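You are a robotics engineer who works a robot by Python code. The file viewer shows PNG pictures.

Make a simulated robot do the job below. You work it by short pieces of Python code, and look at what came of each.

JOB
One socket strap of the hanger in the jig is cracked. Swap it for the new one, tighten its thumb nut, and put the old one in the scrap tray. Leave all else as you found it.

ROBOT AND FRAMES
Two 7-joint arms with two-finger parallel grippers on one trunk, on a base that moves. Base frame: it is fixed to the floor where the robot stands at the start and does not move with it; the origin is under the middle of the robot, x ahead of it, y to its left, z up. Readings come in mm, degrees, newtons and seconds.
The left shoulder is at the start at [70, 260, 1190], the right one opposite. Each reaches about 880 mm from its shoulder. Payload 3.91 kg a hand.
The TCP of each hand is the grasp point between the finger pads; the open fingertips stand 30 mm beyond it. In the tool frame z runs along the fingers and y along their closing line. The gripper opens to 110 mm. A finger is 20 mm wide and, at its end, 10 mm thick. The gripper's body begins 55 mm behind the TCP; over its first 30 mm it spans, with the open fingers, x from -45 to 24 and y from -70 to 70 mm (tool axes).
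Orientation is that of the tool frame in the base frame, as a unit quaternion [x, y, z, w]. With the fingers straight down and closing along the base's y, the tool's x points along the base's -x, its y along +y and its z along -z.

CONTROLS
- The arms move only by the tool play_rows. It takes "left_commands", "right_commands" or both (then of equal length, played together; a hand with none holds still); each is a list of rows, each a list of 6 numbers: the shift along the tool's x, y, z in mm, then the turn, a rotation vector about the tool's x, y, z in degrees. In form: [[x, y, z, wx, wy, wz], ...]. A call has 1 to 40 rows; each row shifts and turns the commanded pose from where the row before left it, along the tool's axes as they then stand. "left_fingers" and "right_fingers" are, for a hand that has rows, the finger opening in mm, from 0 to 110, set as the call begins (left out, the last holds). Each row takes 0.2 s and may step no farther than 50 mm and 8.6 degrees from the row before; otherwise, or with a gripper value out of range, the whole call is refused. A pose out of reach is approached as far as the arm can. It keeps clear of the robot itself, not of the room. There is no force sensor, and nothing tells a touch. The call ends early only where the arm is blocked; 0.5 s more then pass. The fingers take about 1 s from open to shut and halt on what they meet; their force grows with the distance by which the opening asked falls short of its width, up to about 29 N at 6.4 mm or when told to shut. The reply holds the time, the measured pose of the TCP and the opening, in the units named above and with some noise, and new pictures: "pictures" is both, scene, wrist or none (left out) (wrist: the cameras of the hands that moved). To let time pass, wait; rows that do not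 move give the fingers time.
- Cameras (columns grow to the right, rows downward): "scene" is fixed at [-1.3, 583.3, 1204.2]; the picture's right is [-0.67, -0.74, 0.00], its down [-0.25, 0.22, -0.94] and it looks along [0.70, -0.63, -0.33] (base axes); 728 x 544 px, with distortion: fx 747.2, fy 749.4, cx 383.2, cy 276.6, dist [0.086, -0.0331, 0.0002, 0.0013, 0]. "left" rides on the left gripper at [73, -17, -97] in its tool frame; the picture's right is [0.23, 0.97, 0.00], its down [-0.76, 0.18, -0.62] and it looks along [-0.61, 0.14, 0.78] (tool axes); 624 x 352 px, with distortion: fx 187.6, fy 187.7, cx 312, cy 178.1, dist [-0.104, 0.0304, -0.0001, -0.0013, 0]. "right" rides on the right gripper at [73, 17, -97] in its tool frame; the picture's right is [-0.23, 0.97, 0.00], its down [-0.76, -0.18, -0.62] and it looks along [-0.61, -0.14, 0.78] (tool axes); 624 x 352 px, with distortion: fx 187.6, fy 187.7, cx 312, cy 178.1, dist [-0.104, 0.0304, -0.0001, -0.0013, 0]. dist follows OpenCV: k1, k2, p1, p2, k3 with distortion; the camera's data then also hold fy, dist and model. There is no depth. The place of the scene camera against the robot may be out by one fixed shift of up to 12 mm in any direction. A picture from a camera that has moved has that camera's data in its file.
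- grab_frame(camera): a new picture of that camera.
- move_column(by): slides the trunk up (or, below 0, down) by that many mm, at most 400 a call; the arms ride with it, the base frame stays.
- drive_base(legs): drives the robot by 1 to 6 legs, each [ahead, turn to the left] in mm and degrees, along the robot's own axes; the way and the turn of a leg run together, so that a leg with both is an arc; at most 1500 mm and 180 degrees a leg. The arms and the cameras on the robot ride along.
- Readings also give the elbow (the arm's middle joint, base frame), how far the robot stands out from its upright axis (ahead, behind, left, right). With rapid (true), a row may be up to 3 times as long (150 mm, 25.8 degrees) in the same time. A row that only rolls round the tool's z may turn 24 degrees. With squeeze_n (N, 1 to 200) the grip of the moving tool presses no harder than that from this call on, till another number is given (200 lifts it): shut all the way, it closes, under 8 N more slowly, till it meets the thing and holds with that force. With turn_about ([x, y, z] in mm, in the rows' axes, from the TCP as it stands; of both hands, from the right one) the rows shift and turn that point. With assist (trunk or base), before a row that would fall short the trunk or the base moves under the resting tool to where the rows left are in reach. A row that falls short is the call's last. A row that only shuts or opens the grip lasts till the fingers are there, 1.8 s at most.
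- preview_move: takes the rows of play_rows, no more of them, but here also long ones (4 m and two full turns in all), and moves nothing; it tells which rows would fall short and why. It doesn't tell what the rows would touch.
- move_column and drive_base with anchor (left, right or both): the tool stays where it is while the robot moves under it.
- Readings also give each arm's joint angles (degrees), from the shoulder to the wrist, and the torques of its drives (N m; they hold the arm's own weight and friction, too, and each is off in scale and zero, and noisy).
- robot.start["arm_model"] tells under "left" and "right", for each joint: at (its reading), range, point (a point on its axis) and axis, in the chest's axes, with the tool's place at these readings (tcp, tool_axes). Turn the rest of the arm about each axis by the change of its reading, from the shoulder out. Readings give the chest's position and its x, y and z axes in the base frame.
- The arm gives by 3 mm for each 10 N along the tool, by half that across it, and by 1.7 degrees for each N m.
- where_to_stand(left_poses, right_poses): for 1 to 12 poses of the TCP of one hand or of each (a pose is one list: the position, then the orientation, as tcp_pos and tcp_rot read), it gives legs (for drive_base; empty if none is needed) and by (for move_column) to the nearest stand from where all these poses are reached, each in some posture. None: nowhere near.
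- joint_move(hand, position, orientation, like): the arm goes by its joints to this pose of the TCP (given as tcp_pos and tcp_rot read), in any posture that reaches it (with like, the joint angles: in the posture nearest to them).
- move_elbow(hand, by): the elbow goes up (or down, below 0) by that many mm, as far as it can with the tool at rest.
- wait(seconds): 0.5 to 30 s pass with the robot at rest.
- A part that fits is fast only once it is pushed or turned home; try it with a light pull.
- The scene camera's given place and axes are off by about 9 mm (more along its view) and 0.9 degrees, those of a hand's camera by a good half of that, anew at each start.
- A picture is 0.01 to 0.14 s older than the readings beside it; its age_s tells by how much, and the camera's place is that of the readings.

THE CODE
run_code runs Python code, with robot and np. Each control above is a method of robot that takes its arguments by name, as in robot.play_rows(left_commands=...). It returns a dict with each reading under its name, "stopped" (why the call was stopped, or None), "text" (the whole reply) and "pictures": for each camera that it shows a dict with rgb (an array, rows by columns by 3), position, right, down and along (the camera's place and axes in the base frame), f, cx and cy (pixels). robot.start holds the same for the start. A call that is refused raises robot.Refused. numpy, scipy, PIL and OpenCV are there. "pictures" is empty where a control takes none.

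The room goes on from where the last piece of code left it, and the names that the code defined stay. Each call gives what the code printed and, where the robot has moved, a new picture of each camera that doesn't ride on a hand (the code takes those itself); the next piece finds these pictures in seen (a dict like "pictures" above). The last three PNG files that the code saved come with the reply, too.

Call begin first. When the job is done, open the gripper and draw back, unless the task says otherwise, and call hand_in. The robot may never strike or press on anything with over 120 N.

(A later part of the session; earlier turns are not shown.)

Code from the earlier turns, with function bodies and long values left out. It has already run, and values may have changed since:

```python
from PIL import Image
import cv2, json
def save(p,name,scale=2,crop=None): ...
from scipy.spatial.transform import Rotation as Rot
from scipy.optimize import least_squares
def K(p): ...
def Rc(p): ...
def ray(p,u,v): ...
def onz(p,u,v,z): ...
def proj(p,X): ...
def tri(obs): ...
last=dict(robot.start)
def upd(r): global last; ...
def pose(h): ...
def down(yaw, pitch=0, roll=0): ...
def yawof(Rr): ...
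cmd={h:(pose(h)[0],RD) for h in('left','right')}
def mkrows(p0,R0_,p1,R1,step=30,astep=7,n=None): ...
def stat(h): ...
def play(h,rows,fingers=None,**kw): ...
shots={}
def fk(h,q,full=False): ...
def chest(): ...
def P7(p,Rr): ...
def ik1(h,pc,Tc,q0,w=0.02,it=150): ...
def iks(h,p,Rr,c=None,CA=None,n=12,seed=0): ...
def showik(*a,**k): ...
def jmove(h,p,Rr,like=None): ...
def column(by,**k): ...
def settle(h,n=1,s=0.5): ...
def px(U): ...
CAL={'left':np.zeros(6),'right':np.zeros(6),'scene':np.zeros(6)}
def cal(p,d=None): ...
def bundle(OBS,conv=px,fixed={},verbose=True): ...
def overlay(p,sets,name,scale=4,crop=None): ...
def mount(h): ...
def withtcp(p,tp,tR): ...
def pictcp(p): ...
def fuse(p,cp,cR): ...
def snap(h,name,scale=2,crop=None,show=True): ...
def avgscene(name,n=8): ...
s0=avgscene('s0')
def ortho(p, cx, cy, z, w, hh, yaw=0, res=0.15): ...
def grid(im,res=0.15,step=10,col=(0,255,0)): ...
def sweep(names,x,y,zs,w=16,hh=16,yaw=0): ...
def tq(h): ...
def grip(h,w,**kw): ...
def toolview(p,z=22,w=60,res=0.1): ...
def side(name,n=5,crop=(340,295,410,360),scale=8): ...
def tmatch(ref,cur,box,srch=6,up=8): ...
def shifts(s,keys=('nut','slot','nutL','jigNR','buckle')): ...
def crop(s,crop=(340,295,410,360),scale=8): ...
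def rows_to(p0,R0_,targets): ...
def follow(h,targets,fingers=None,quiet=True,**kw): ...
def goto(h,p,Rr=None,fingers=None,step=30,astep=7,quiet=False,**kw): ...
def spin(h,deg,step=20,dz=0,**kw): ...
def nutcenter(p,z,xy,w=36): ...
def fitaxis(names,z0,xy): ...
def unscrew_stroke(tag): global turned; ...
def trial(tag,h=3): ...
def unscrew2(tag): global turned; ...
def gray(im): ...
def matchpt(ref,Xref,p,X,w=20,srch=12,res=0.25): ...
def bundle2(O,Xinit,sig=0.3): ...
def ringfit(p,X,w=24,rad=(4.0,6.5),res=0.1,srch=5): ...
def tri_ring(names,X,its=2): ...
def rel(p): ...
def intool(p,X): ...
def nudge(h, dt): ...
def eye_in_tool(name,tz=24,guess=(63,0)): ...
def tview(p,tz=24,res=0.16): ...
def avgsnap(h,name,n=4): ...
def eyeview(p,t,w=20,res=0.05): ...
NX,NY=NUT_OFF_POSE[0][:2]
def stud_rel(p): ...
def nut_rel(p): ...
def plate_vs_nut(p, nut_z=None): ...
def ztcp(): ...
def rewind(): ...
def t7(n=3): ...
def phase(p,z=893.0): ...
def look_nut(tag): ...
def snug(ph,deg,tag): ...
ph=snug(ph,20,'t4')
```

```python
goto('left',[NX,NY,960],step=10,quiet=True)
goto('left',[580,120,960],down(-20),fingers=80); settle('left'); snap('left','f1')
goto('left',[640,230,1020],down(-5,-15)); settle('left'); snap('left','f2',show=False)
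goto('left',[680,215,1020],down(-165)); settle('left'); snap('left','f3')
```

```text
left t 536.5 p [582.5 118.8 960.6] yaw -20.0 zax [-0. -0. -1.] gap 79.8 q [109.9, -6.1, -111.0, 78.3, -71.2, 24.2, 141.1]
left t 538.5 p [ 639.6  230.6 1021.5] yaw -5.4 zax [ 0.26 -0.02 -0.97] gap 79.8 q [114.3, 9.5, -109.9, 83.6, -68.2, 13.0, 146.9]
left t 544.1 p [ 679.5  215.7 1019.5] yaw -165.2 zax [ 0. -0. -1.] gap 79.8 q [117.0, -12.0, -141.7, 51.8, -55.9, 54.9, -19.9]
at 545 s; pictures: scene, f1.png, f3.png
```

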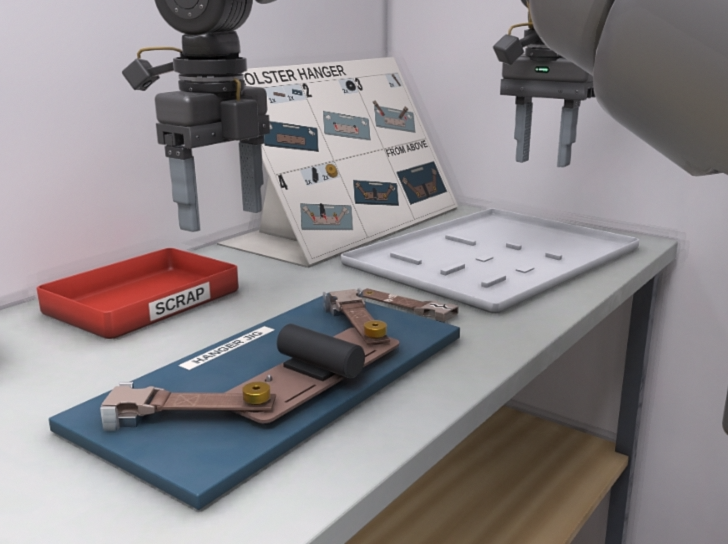

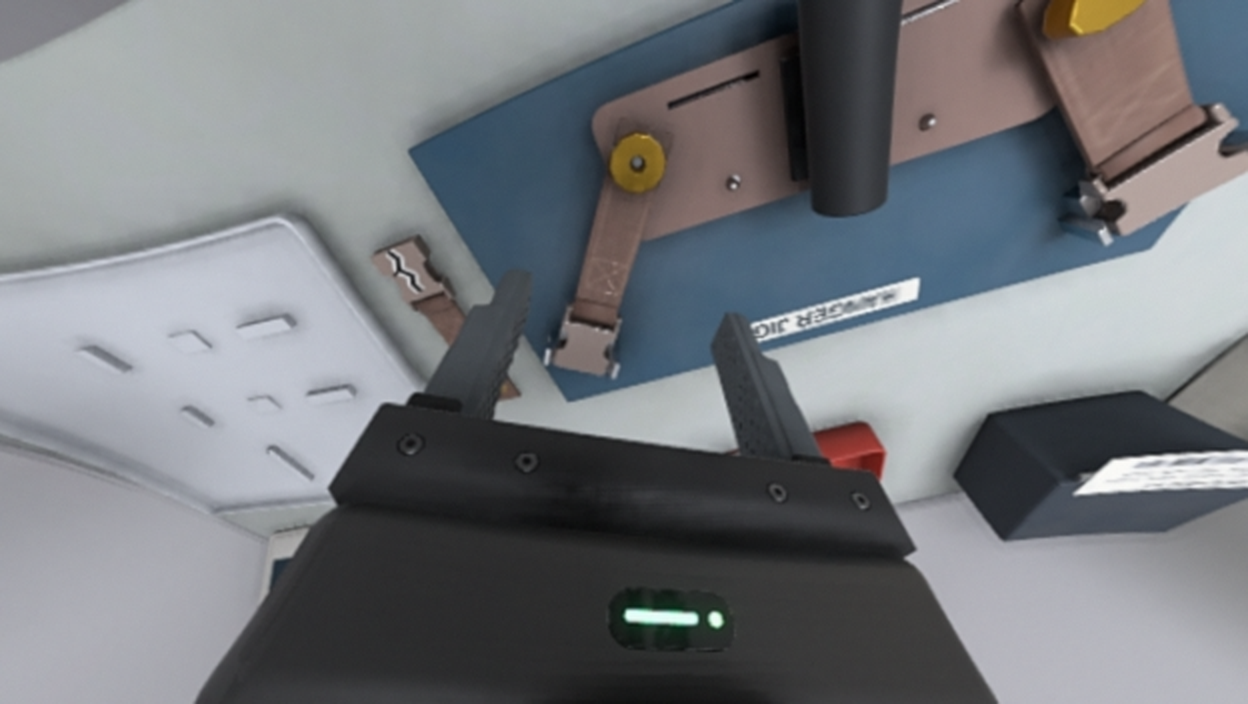

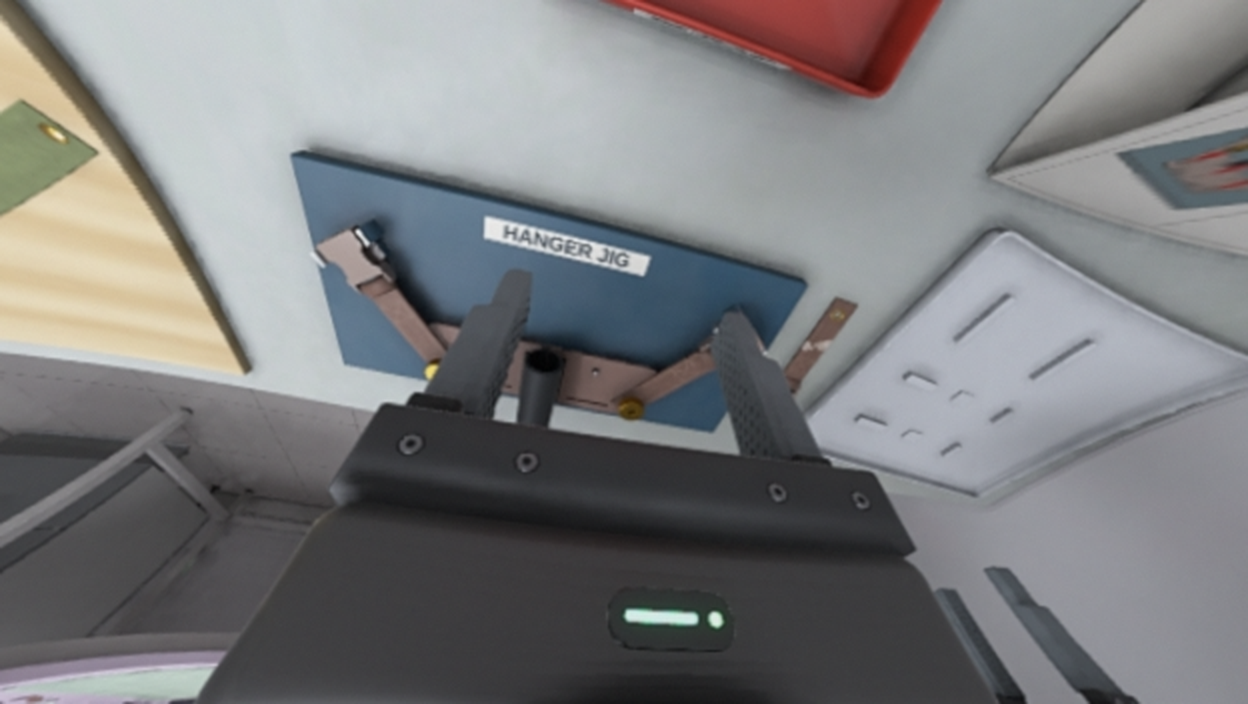

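```python
SP=[((374.6,323.9),(532.3,129.8,892.8)),((257.2,387.2),(494.8,295.5,893)),((459.5,327),(515.3,18,863.5)),((199,496),(433.9,389.5,864)),((49,418),(618.4,431,864)),((477.7,282),(601.9,-110,862.4))]
s=least_squares(lambda d:np.r_[np.ravel([proj(cal(s0,d),X)[0]-U for U,X in SP]),d/[15,15,15,1,1,1]*0.5],np.zeros(6)); CAL['scene']=s.x; print(s.x,s.fun[:12])
SC=cal(s0)
X,res=tri([(SC,237,265),(cal(shots['f3']),*px((878,95)))]); print('rim near right',X,res)
cs=np.array([onz(SC,u,v,X[2]) for u,v in((104,314),(238,265),(169,248),(36,287))]); print(cs,cs.mean(0)); 
print('sides',[np.linalg.norm(cs[i]-cs[i-1]).round(0) for i in range(4)],'heading',np.degrees(np.arctan2(*(cs[0]-cs[1])[[1,0]])))
save(s0,'s1.png',5,(20,235,255,345))
TC=cs.mean(0)
c,CA=chest(); print(c,CA.T@(TC-c))
def tilt(yaw,lean,toward=13.5):
    a=np.radians(toward); return Rot.from_rotvec(np.radians(lean)*np.array([np.sin(a),-np.cos(a),0]))*down(yaw)
for fwd in (0,50):
  for h in('left','right'):
    for lean in (20,30,40):
        Rr=tilt(-77,lean); tip=np.array([TC[0],TC[1],870])-Rr.apply([0,0,27])
        print(fwd,h,lean,Rr.apply([0,0,1])); showik(h,tip,Rr,c=c+CA@[fwd,0,0],CA=CA,n=6)
```

```text
[ -9.15   4.57 -14.15  -0.58  -0.25  -0.23] [ 0.42  0.51  2.04  1.23 -0.13 -0.42 -1.41 -1.01 -0.28  0.18 -0.56 -0.5 ]
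rim near right [811.15 126.14 884.87] [0.46 0.46]
[[764.42 320.11 884.87]
 [810.58 124.52 884.87]
 [936.15 157.79 884.87]
 [898.09 345.62 884.87]] [852.31 237.01 884.87]
sides [np.float64(136.0), np.float64(201.0), np.float64(130.0), np.float64(192.0)] heading 103.2788888438847
[  59.3   12.8 1159.5] [ 823.52   33.14 -274.49]
0 left 20 [ 0.33  0.08 -0.94]
0 left 30 [ 0.49  0.12 -0.87]
    [ 76. -18. -17.  10.  -1. -59. -66.] margin 5 elbow [ 440.  244. 1104.]
0 left 40 [ 0.63  0.15 -0.77]
    [ 73.  -7. -52.  32. -37. -52. -12.] margin 16 elbow [ 435.  300. 1068.]
    [ 82. -10. -79.  21. -47. -30.  14.] margin 13 elbow [ 443.  273. 1114.]
    [ 61. -12. -28.  41.  -0. -65. -60.] margin 11 elbow [ 414.  271. 1007.]
0 right 20 [ 0.33  0.08 -0.94]
0 right 30 [ 0.49  0.12 -0.87]
0 right 40 [ 0.63  0.15 -0.77]
    [ 74. -23. -30.  10.  -0. -51. 128.] margin 0 elbow [ 478.   11. 1092.]
50 left 20 [ 0.33  0.08 -0.94]
    [ 66. -17. -15.  35.  10. -83. -77.] margin 6 elbow [ 474.  255. 1040.]
50 left 30 [ 0.49  0.12 -0.87]
    [ 79.  -7. -60.  31. -62. -45.  13.] margin 16 elbow [ 491.  312. 1105.]
    [ 87.  -9. -91.  29. -63. -19.  33.] margin 14 elbow [ 494.  294. 1141.]
    [ 57. -16. -22.  51.  20. -81. -83.] margin 7 elbow [451. 258. 986.]
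50 left 40 [ 0.63  0.15 -0.77]
    [ 73.   1. -62.  52. -56. -54.  17.] margin 24 elbow [ 477.  355. 1061.]
    [ 83.  -0. -88.  51. -57. -35.  39.] margin 23 elbow [ 488.  351. 1117.]
    [ 51. -10. -30.  62.  14. -77. -72.] margin 13 elbow [431. 284. 948.]
50 right 20 [ 0.33  0.08 -0.94]
50 right 30 [ 0.49  0.12 -0.87]
    [ 71. -16. -35.  29. -33. -68. 157.] margin 7 elbow [ 546.  -14. 1066.]
    [ 63. -20. -26.  38.   6. -76. 117.] margin 3 elbow [ 519.    2. 1025.]
50 right 40 [ 0.63  0.15 -0.77]
    [  72.   -9.  -58.   41.  -46.  -58. -173.] margin 14 elbow [ 562.  -44. 1062.]
    [ 61. -11. -41.  50. -18. -72. 149.] margin 12 elbow [ 537.  -43. 1000.]
    [ 57. -14. -37.  51.   3. -73. 127.] margin 9 elbow [518. -29. 983.]
at 545 s; pictures: s1.png
```

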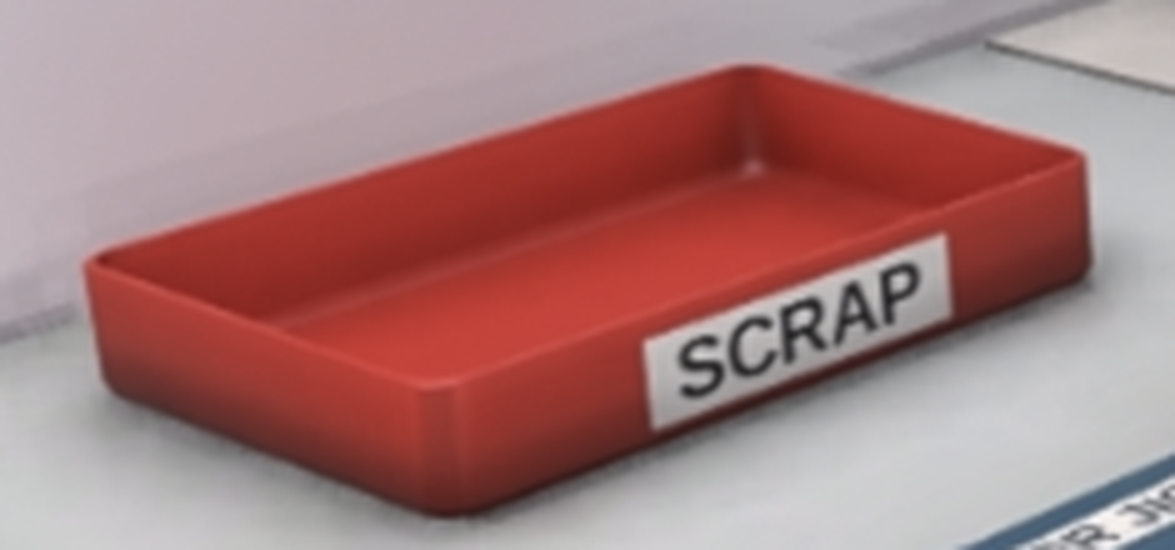

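```python
goto('left',[560,260,1060],down(-100),fingers=100,quiet=True)
goto('left',[450,290,1100],down(-60)); print(last['left_elbow'],last['stands out'])
nv=np.array([np.cos(np.radians(13.3)),np.sin(np.radians(13.3)),0]); tv=np.array([-nv[1],nv[0],0])
DROP=np.array([TC[0],TC[1],0])-12*nv
for turn,fwd in((30,30),(35,35),(40,35)):
    CA2=Rot.from_euler('z',13.5+turn,degrees=True).as_matrix()
    for lean in(0,12,20):
        for yaw in(-77,):
            Rr=tilt(yaw,lean); print(turn,fwd,lean,yaw); showik('right',DROP+[0,0,866]-Rr.apply([0,0,27]),Rr,c=c+fwd*nv,CA=CA2,n=5)
goto('right',[625,-7,980],down(-120),quiet=True); goto('right',[625,-7,905],down(-170),step=15); settle('right')
print(eye_in_tool('o1',905-855.5)); p=shots['o1']
Image.fromarray(tview(p,905-857)).save('o.png')
```

```text
left t 548.9 p [ 451.4  289.6 1100.3] yaw -59.8 zax [ 0.  0. -1.] gap 100.1 q [135.2, 24.9, -113.1, 116.6, -69.2, 34.9, 106.5]
[287.8, 471.7, 1405.7] [517.0, 284.0, 466.0, 584.0]
30 30 0 -77
    [  97.   13. -137.   31.  -69.   42. -126.] margin 10 elbow [ 635.   87. 1182.]
    [  58.    8.    1.   56.    9. -114.  105.] margin 1 elbow [598.  67. 985.]
30 30 12 -77
    [  97.   27. -111.   57.  -72.    5. -118.] margin 12 elbow [ 671.   15. 1191.]
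    [  50.    9.   -2.   72.    8. -111.  109.] margin 4 elbow [581.  46. 942.]
30 30 20 -77
    [  96.   31. -108.   68.  -71.   -8. -111.] margin 13 elbow [ 680.  -10. 1187.]
    [  45.   11.   -6.   79.    7. -107.  112.] margin 8 elbow [573.  28. 920.]
35 35 0 -77
    [  99.   28. -121.   46.  -75.   24. -125.] margin 9 elbow [ 678.   58. 1196.]
35 35 12 -77
    [  99.   37. -112.   68.  -72.    2. -112.] margin 12 elbow [ 698.    5. 1198.]
    [  45.   13.    3.   80.    6. -115.  109.] margin 0 elbow [589.  53. 922.]
35 35 20 -77
    [  98.   40. -110.   78.  -71.  -10. -107.] margin 13 elbow [ 703.  -14. 1192.]
    [  41.   15.   -0.   87.    6. -111.  112.] margin 4 elbow [581.  34. 903.]
40 35 0 -77
    [ 101.   39. -119.   57.  -75.   19. -121.] margin 9 elbow [ 701.   43. 1202.]
40 35 12 -77
    [ 100.   46. -113.   75.  -73.   -0. -110.] margin 11 elbow [ 714.    0. 1199.]
    [-64. 144.  29.  81. -46.  15. -95.] margin 2 elbow [ 689.   34. 1274.]
40 35 20 -77
    [  99.   48. -110.   84.  -72.  -12. -104.] margin 12 elbow [ 717.  -15. 1193.]
    [-63. 143.  30.  89. -47.   2. -91.] margin 3 elbow [ 691.   25. 1276.]
    [  37.   18.    6.   92.    6. -113.  111.] margin 2 elbow [584.  42. 891.]
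right t 552.8 p [626.7  -7.2 905.3] yaw -170.0 zax [-0.   -0.01 -1.  ] gap 46.0 q [104.0, 17.7, -112.2, 93.5, -71.8, 12.3, -11.4]
(array([64.07, -0.32, 49.5 ]), 0.9227390289306641)
at 553 s; pictures: scene, o.png
```

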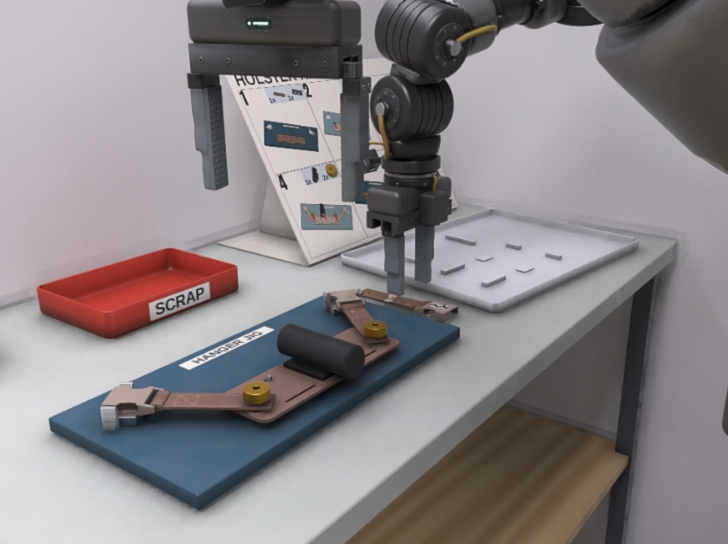

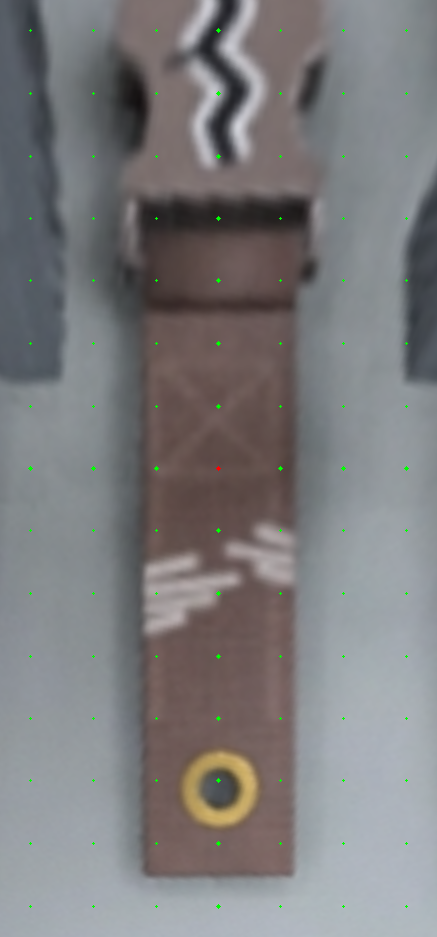

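```python
goto('right',[625,-7,888],step=6,quiet=True); goto('right',[625,-7,882.3],step=2); settle('right'); print(tq('right'))
print('gap',grip('right',0)); settle('right'); print(eye_in_tool('o2',27))
goto('right',[625,-7,900],step=5,quiet=True); settle('right'); print(eye_in_tool('o3',27),last['right_finger_gap'])
goto('right',[610,0,990],step=15); settle('right'); print(eye_in_tool('o4',27))
Image.fromarray(np.hstack([tview(shots[k],26) for k in('o2','o4')])).save('o.png')
```

```text
right t 555.2 p [625.8  -6.6 883.6] yaw -169.8 zax [-0.   -0.01 -1.  ] gap 46.0 q [101.6, 17.4, -113.0, 92.5, -70.5, 10.3, -12.0]
[23.67  0.55  7.41 -1.54 -0.1  -0.04  0.  ]
gap 23.8
(array([63.74,  0.43, 27.  ]), 0.9102485775947571)
(array([63.74,  0.43, 27.  ]), 0.9086378812789917) 23.8
right t 560.7 p [612.6   1.3 990.5] yaw -169.9 zax [ 0. -0. -1.] gap 23.8 q [116.8, 16.3, -115.2, 97.9, -69.7, 22.9, -6.7]
(array([63.83,  0.45, 27.  ]), 0.9239973425865173)
at 561 s; pictures: scene, o.png
```

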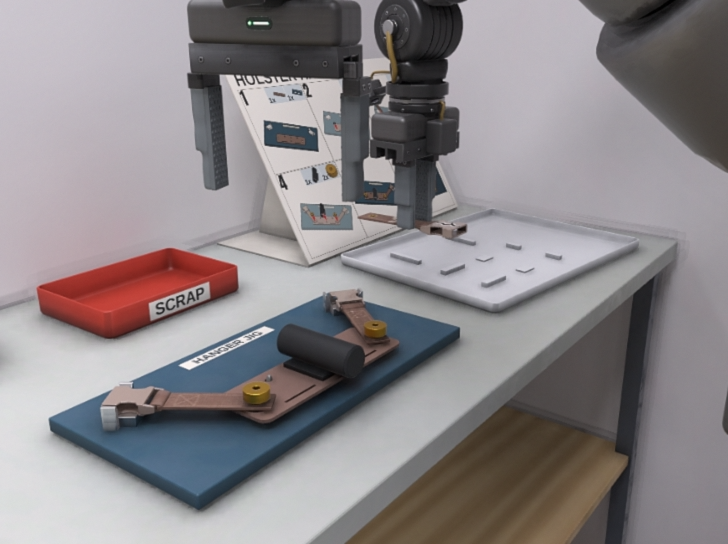

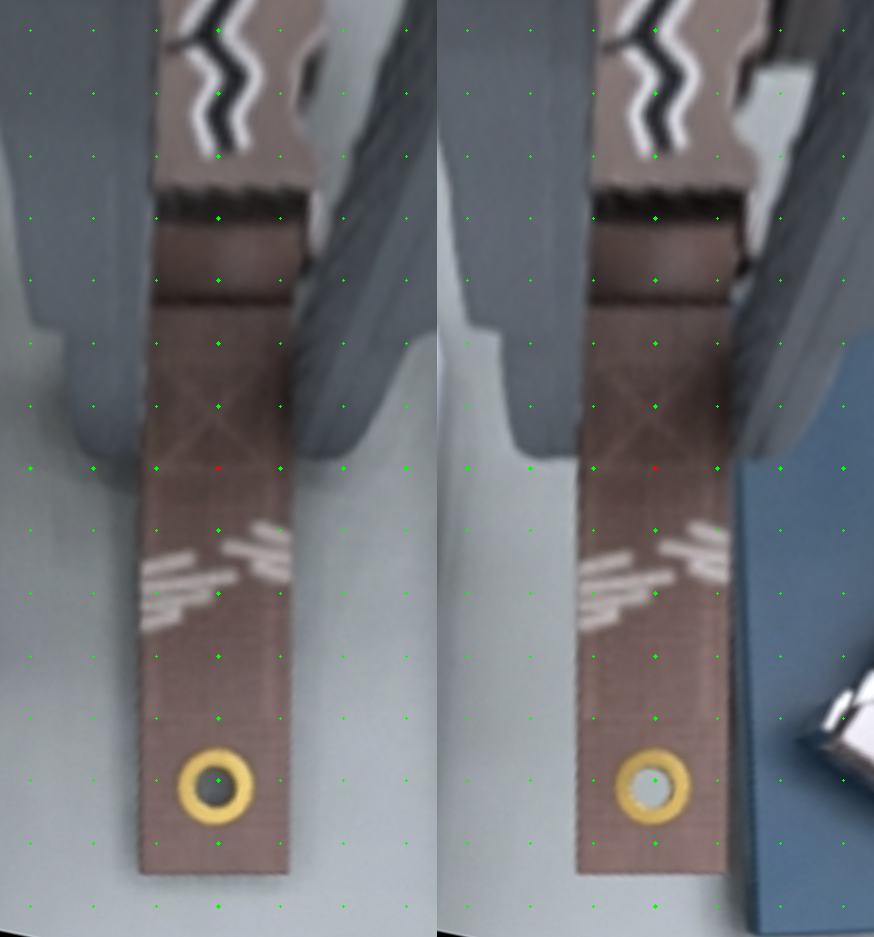

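```python
goto('right',[590,0,1000],down(-110))
r=upd(robot.drive_base(legs=[[30,0],[0,33]])); print(r['text'])
upd(robot.wait(seconds=1.5))
for h in cmd: cmd[h]=pose(h); stat(h)
print(eye_in_tool('o5',27))
Rr=tilt(-77,10); HOV=DROP+[0,0,935]-Rr.apply([0,0,27])+7*tv*(-1)
rows,_,_=rows_to(*cmd['right'],[(HOV+[0,0,30],Rr),(HOV+[0,0,-72],Rr)])
print(robot.preview_move(right_commands=rows)['text'])
```

```text
right t 563.5 p [ 591.6   -0.7 1000.7] yaw -109.5 zax [ 0.   -0.01 -1.  ] gap 23.8 q [121.6, 15.5, -119.5, 103.5, -63.7, 24.9, -61.2]
time: 566.3
left_tcp_pos: [273.2, 466.1, 1100.7]
left_tcp_rot: [0.238, 0.971, 0.001, 0.0]
left_finger_gap: 100.1
left_joint angles: [135.1, 24.8, -113.1, 116.4, -69.3, 35.0, 106.2]
left_joint torques: [16.93, -2.28, 4.59, -4.77, 0.2, 0.02, 0.01]
left_elbow: [33.7, 530.2, 1404.3]
right_tcp_pos: [544.9, 294.5, 1001.5]
right_tcp_rot: [0.624, 0.781, 0.0, 0.001]
right_finger_gap: 23.8
right_joint angles: [121.6, 15.8, -119.4, 103.6, -63.7, 24.8, -61.1]
right_joint torques: [21.6, 0.14, 6.23, -3.45, -0.05, -0.01, 0.1]
right_elbow: [603.1, 71.2, 1339.8]
trunk travel left (down, up): [-671.0, 269.0]
robot x, y, heading: [89.9, 19.3, 45.9]
stands out: [594.0, 284.0, 466.0, 407.0]
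chest position: [87.6, 22.2, 1160.7]
chest axes: [[0.6959, 0.7182, -0.0002], [-0.7182, 0.6959, -0.0007], [-0.0004, 0.0006, 1.0]]
left t 567.8 p [ 272.7  465.8 1101.4] yaw -27.5 zax [ 0.  0. -1.] gap 100.1 q [135.1, 24.8, -113.1, 116.4, -69.3, 35.0, 106.2]
right t 567.8 p [ 544.9  295.1 1002.3] yaw -77.2 zax [ 0.  0. -1.] gap 23.8 q [121.6, 15.8, -119.4, 103.6, -63.7, 24.8, -61.1]
(array([64.17,  0.26, 27.  ]), 0.8016735911369324)
every row is in reach
at 568 s; pictures: scene
```

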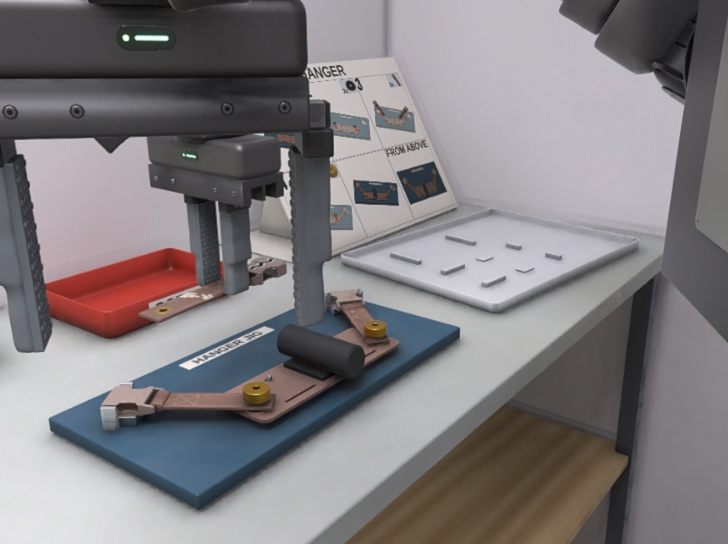

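```python
goto('left',cmd['left'][0]+[20,-20,130],quiet=True)
goto('right',HOV+[0,0,25],Rr,step=25); settle('right')
goto('right',HOV+[0,0,-25],Rr,step=12); settle('right')
p=snap('right','o6')
Image.fromarray(grid(ortho(p,DROP[0],DROP[1],883,200,260,-77,0.3),0.3)).save('o.png')
print(tq('right'),last['right_elbow'])
```

```text
right t 572.3 p [837.  224.5 988. ] yaw -77.0 zax [ 0.17  0.04 -0.98] gap 23.8 q [114.8, 28.0, -132.4, 65.0, -67.2, 23.0, -111.0]
right t 574.3 p [838.5 225.  937.9] yaw -77.0 zax [ 0.17  0.04 -0.98] gap 23.8 q [107.8, 29.8, -126.7, 64.3, -67.0, 16.5, -111.9]
[25.75 -2.51  5.69 -3.33  0.14 -0.19  0.04] [672.5, 12.2, 1245.3]
at 575 s; pictures: scene, o6.png, o.png
```

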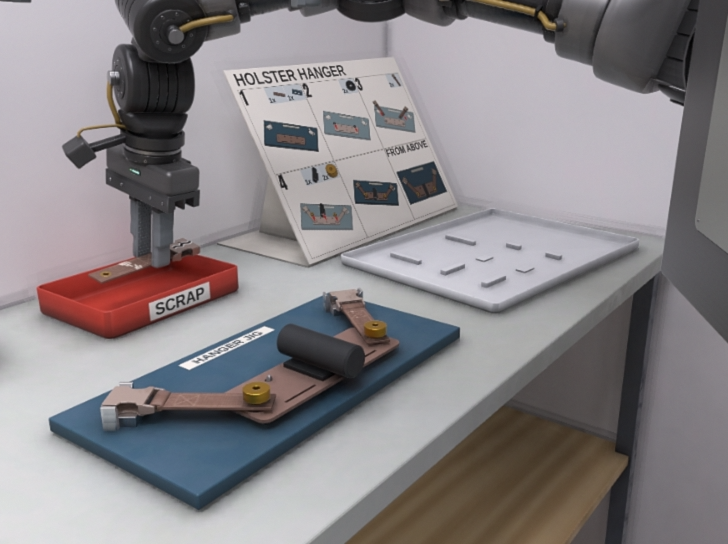

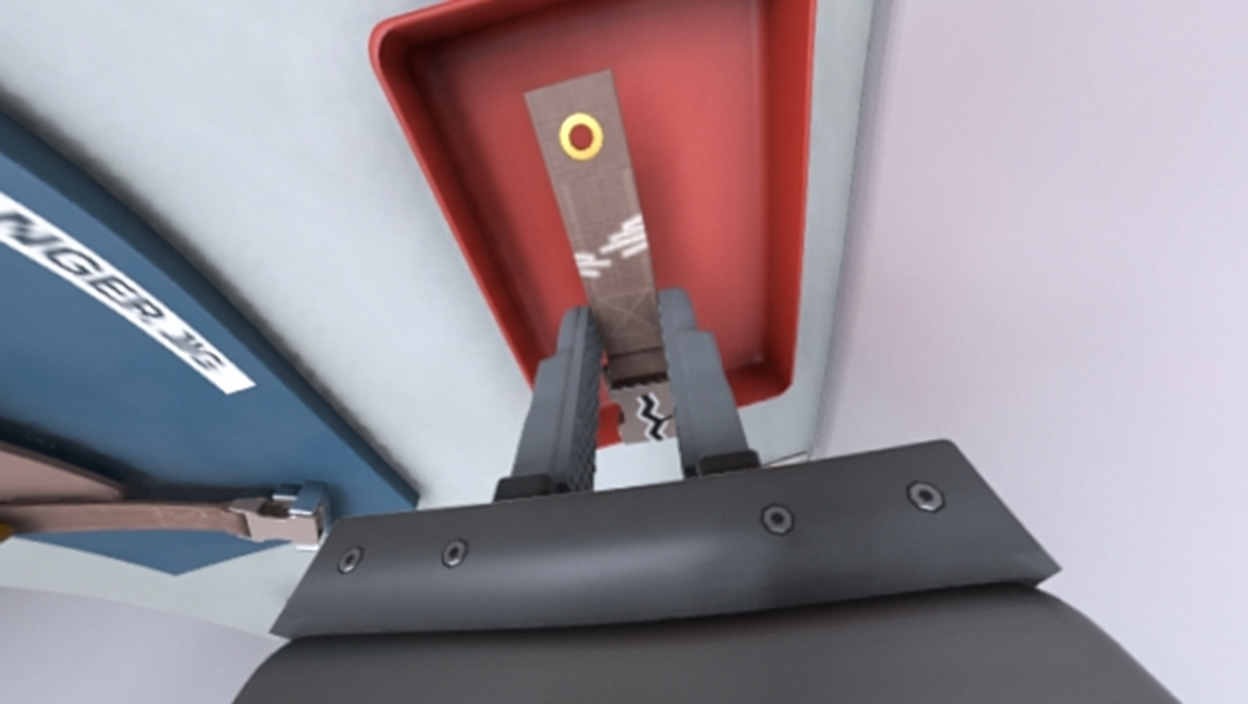

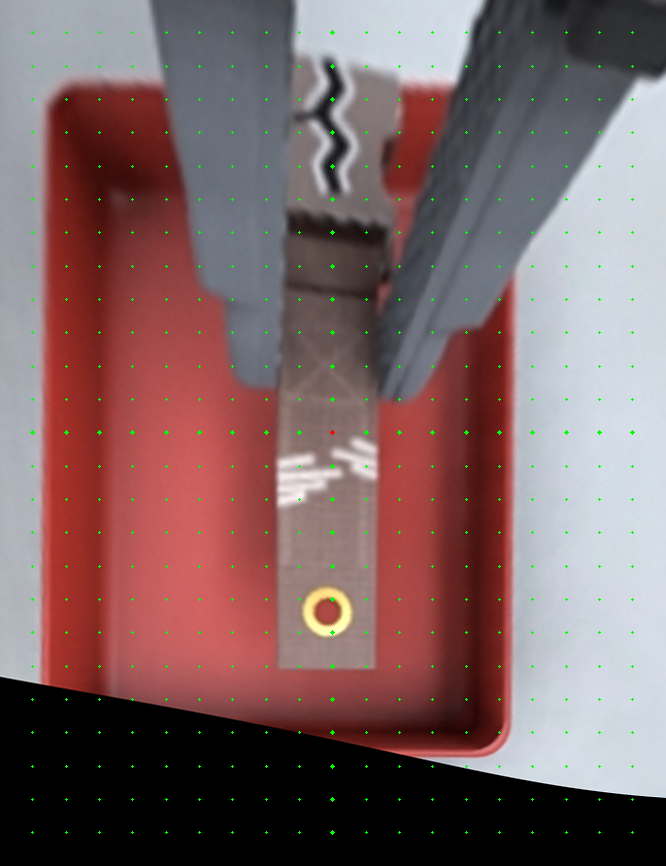

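```python
goto('right',HOV+[0,0,-60],Rr,step=7,quiet=True); goto('right',HOV+[0,0,-70],Rr,step=2.5); settle('right'); print(tq('right'),eye_in_tool('o7',27))
grip('right',40); settle('right')
goto('right',HOV+[0,0,20],Rr,step=12); settle('right')
p=snap('right','o8')
s=avgscene('o8s',4); save(s,'s1.png',5,(20,215,255,345))
```

```text
right t 577.8 p [837.4 225.1 890.2] yaw -77.0 zax [ 0.17  0.04 -0.98] gap 23.8 q [103.0, 30.0, -126.6, 63.9, -63.3, 13.7, -111.0]
[25.4  -1.5   5.73 -3.19  0.21 -0.19  0.06] (array([63.91,  0.51, 27.09]), 0.8754535913467407)
right t 581.6 p [838.4 225.7 983. ] yaw -77.0 zax [ 0.17  0.04 -0.98] gap 40.0 q [112.0, 29.0, -126.4, 63.1, -71.2, 19.3, -113.8]
at 582 s; pictures: scene, o8.png, s1.png
```

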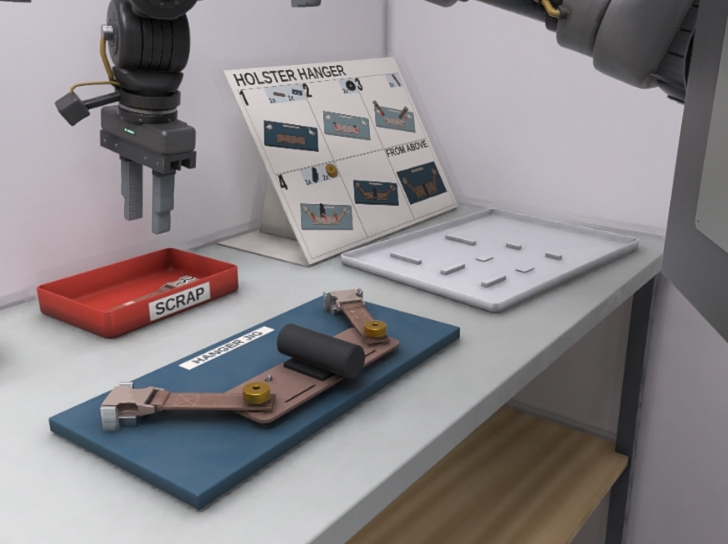

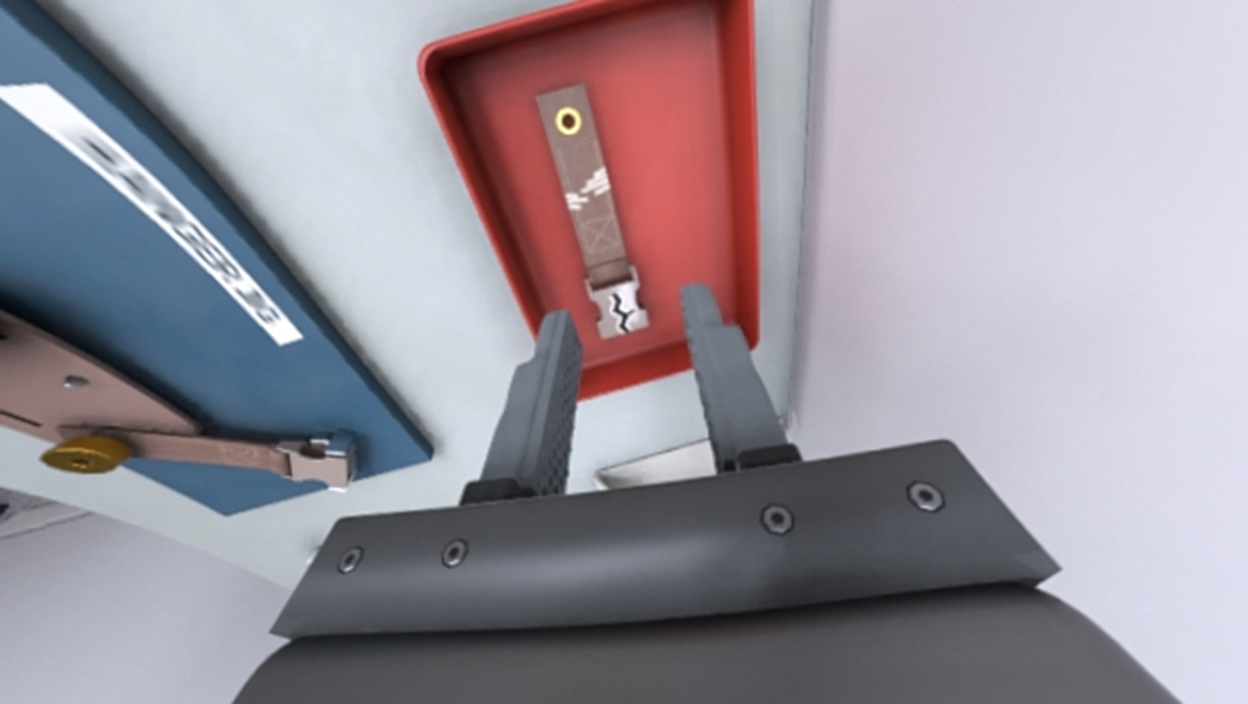

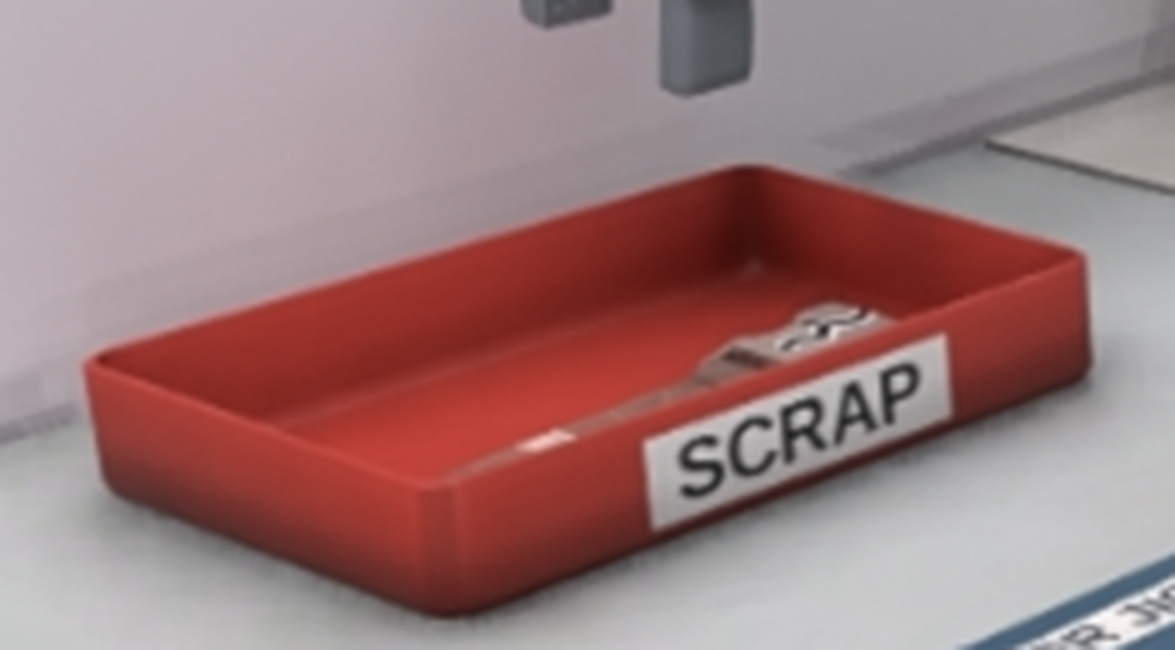

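```python
goto('right',[640,200,1030],down(-5),fingers=110); settle('right')
goto('right',[560,205,1030],down(5)); settle('right'); p=avgsnap('right','fin',3); save(p,'fin.png',2)
goto('right',[480,200,1120],down(10)); grip('left',110)
r=upd(robot.drive_base(legs=[[0,-32],[-70,0]])); upd(robot.wait(seconds=2))
for h in cmd: cmd[h]=pose(h); stat(h)
s=avgscene('end',6); print(shifts(s,('nut','slot','nutL','jigNR')))
for k,b in(('scrap',(140,285,240,320)),('tray',(470,290,520,318)),('sheet',(260,110,380,200)),('buckleL',(98,378,160,435)),('holder',(275,322,368,382))): print(k,tmatch(s0,s,b,4,4))
Image.fromarray(np.vstack([crop(s0,(40,265,480,510),2),crop(s,(40,265,480,510),2)])).save('s1.png')
```

```text
right t 584.8 p [ 639.   197.3 1029.9] yaw -4.7 zax [ 0. -0. -1.] gap 109.7 q [126.1, 33.4, -121.6, 107.2, -71.6, 25.0, -149.8]
right t 586.4 p [ 560.2  205.8 1029.4] yaw 4.8 zax [ 0.  0. -1.] gap 109.7 q [126.9, 29.2, -116.8, 119.0, -68.1, 24.1, -142.0]
right t 588.4 p [ 478.5  198.5 1119. ] yaw 10.0 zax [ 0.01  0.   -1.  ] gap 109.7 q [137.1, 24.8, -105.5, 124.4, -69.4, 37.5, -133.5]
left t 594.4 p [ 422.8  255.2 1229.3] yaw -60.3 zax [ 0.  0. -1.] gap 110.0 q [151.2, 15.4, -119.8, 99.9, -71.2, 55.7, 94.4]
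right t 594.4 p [ 444.8  -55.6 1118.5] yaw -22.6 zax [ 0.01 -0.   -1.  ] gap 109.7 q [136.9, 24.8, -105.5, 124.3, -69.4, 37.5, -133.5]
{'nut': [-0.12, 0.62, 0.9], 'slot': [-0.62, 0.5, 0.98], 'nutL': [-1.38, 0.0, 0.99], 'jigNR': [0.0, 0.0, 1.0]}
scrap [0.   0.   0.99]
tray [-0.25 -0.25  0.87]
sheet [0.   0.   0.37]
buckleL [-0.75  0.    0.99]
holder [-0.5   0.25  0.98]
at 594 s; pictures: scene, fin.png, s1.png
```

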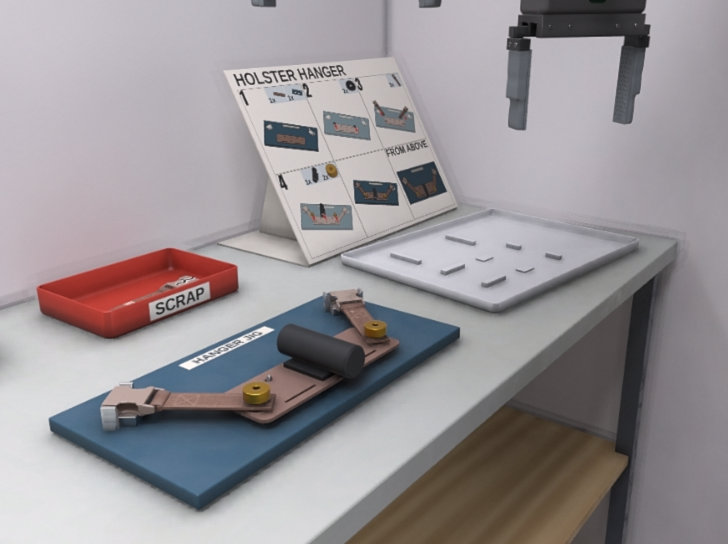

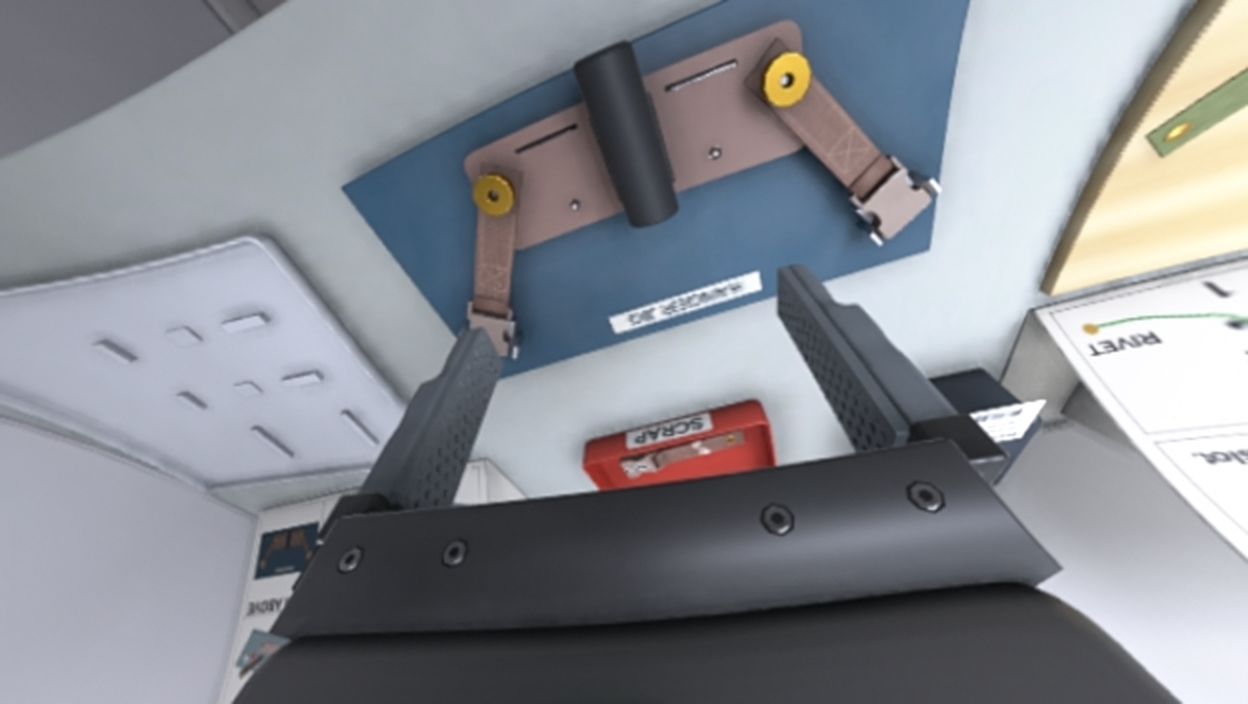

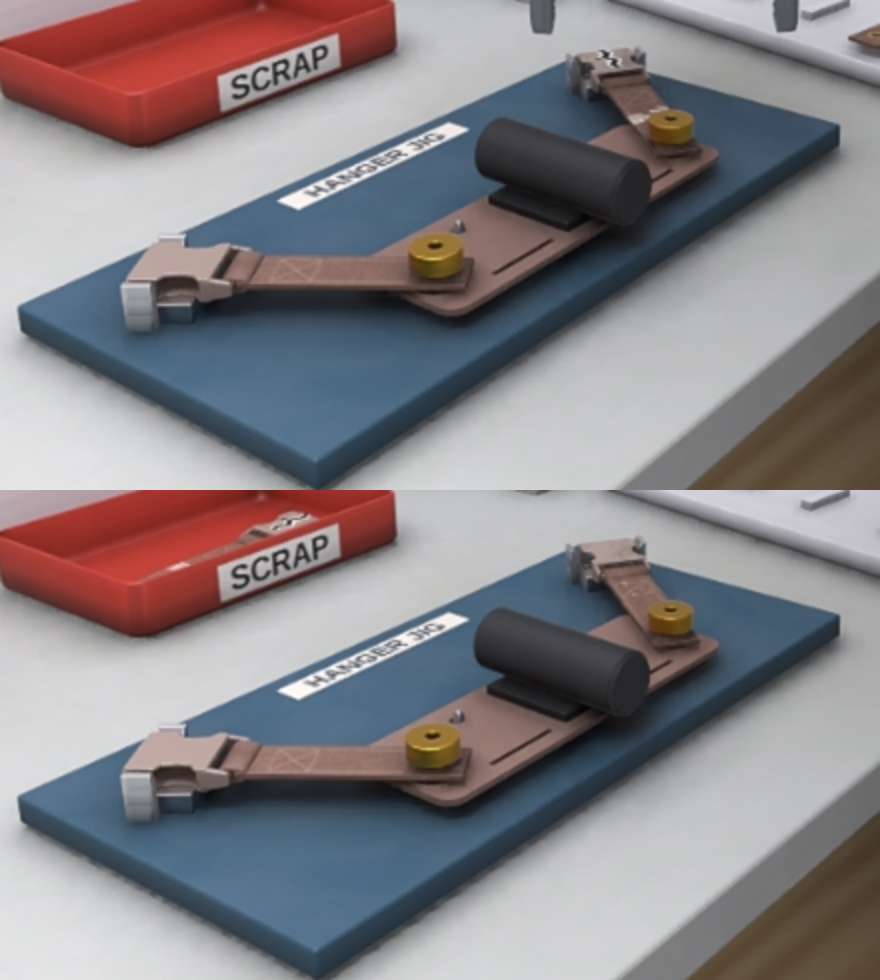

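Request:
hand_in()

```text
Handed in.
```

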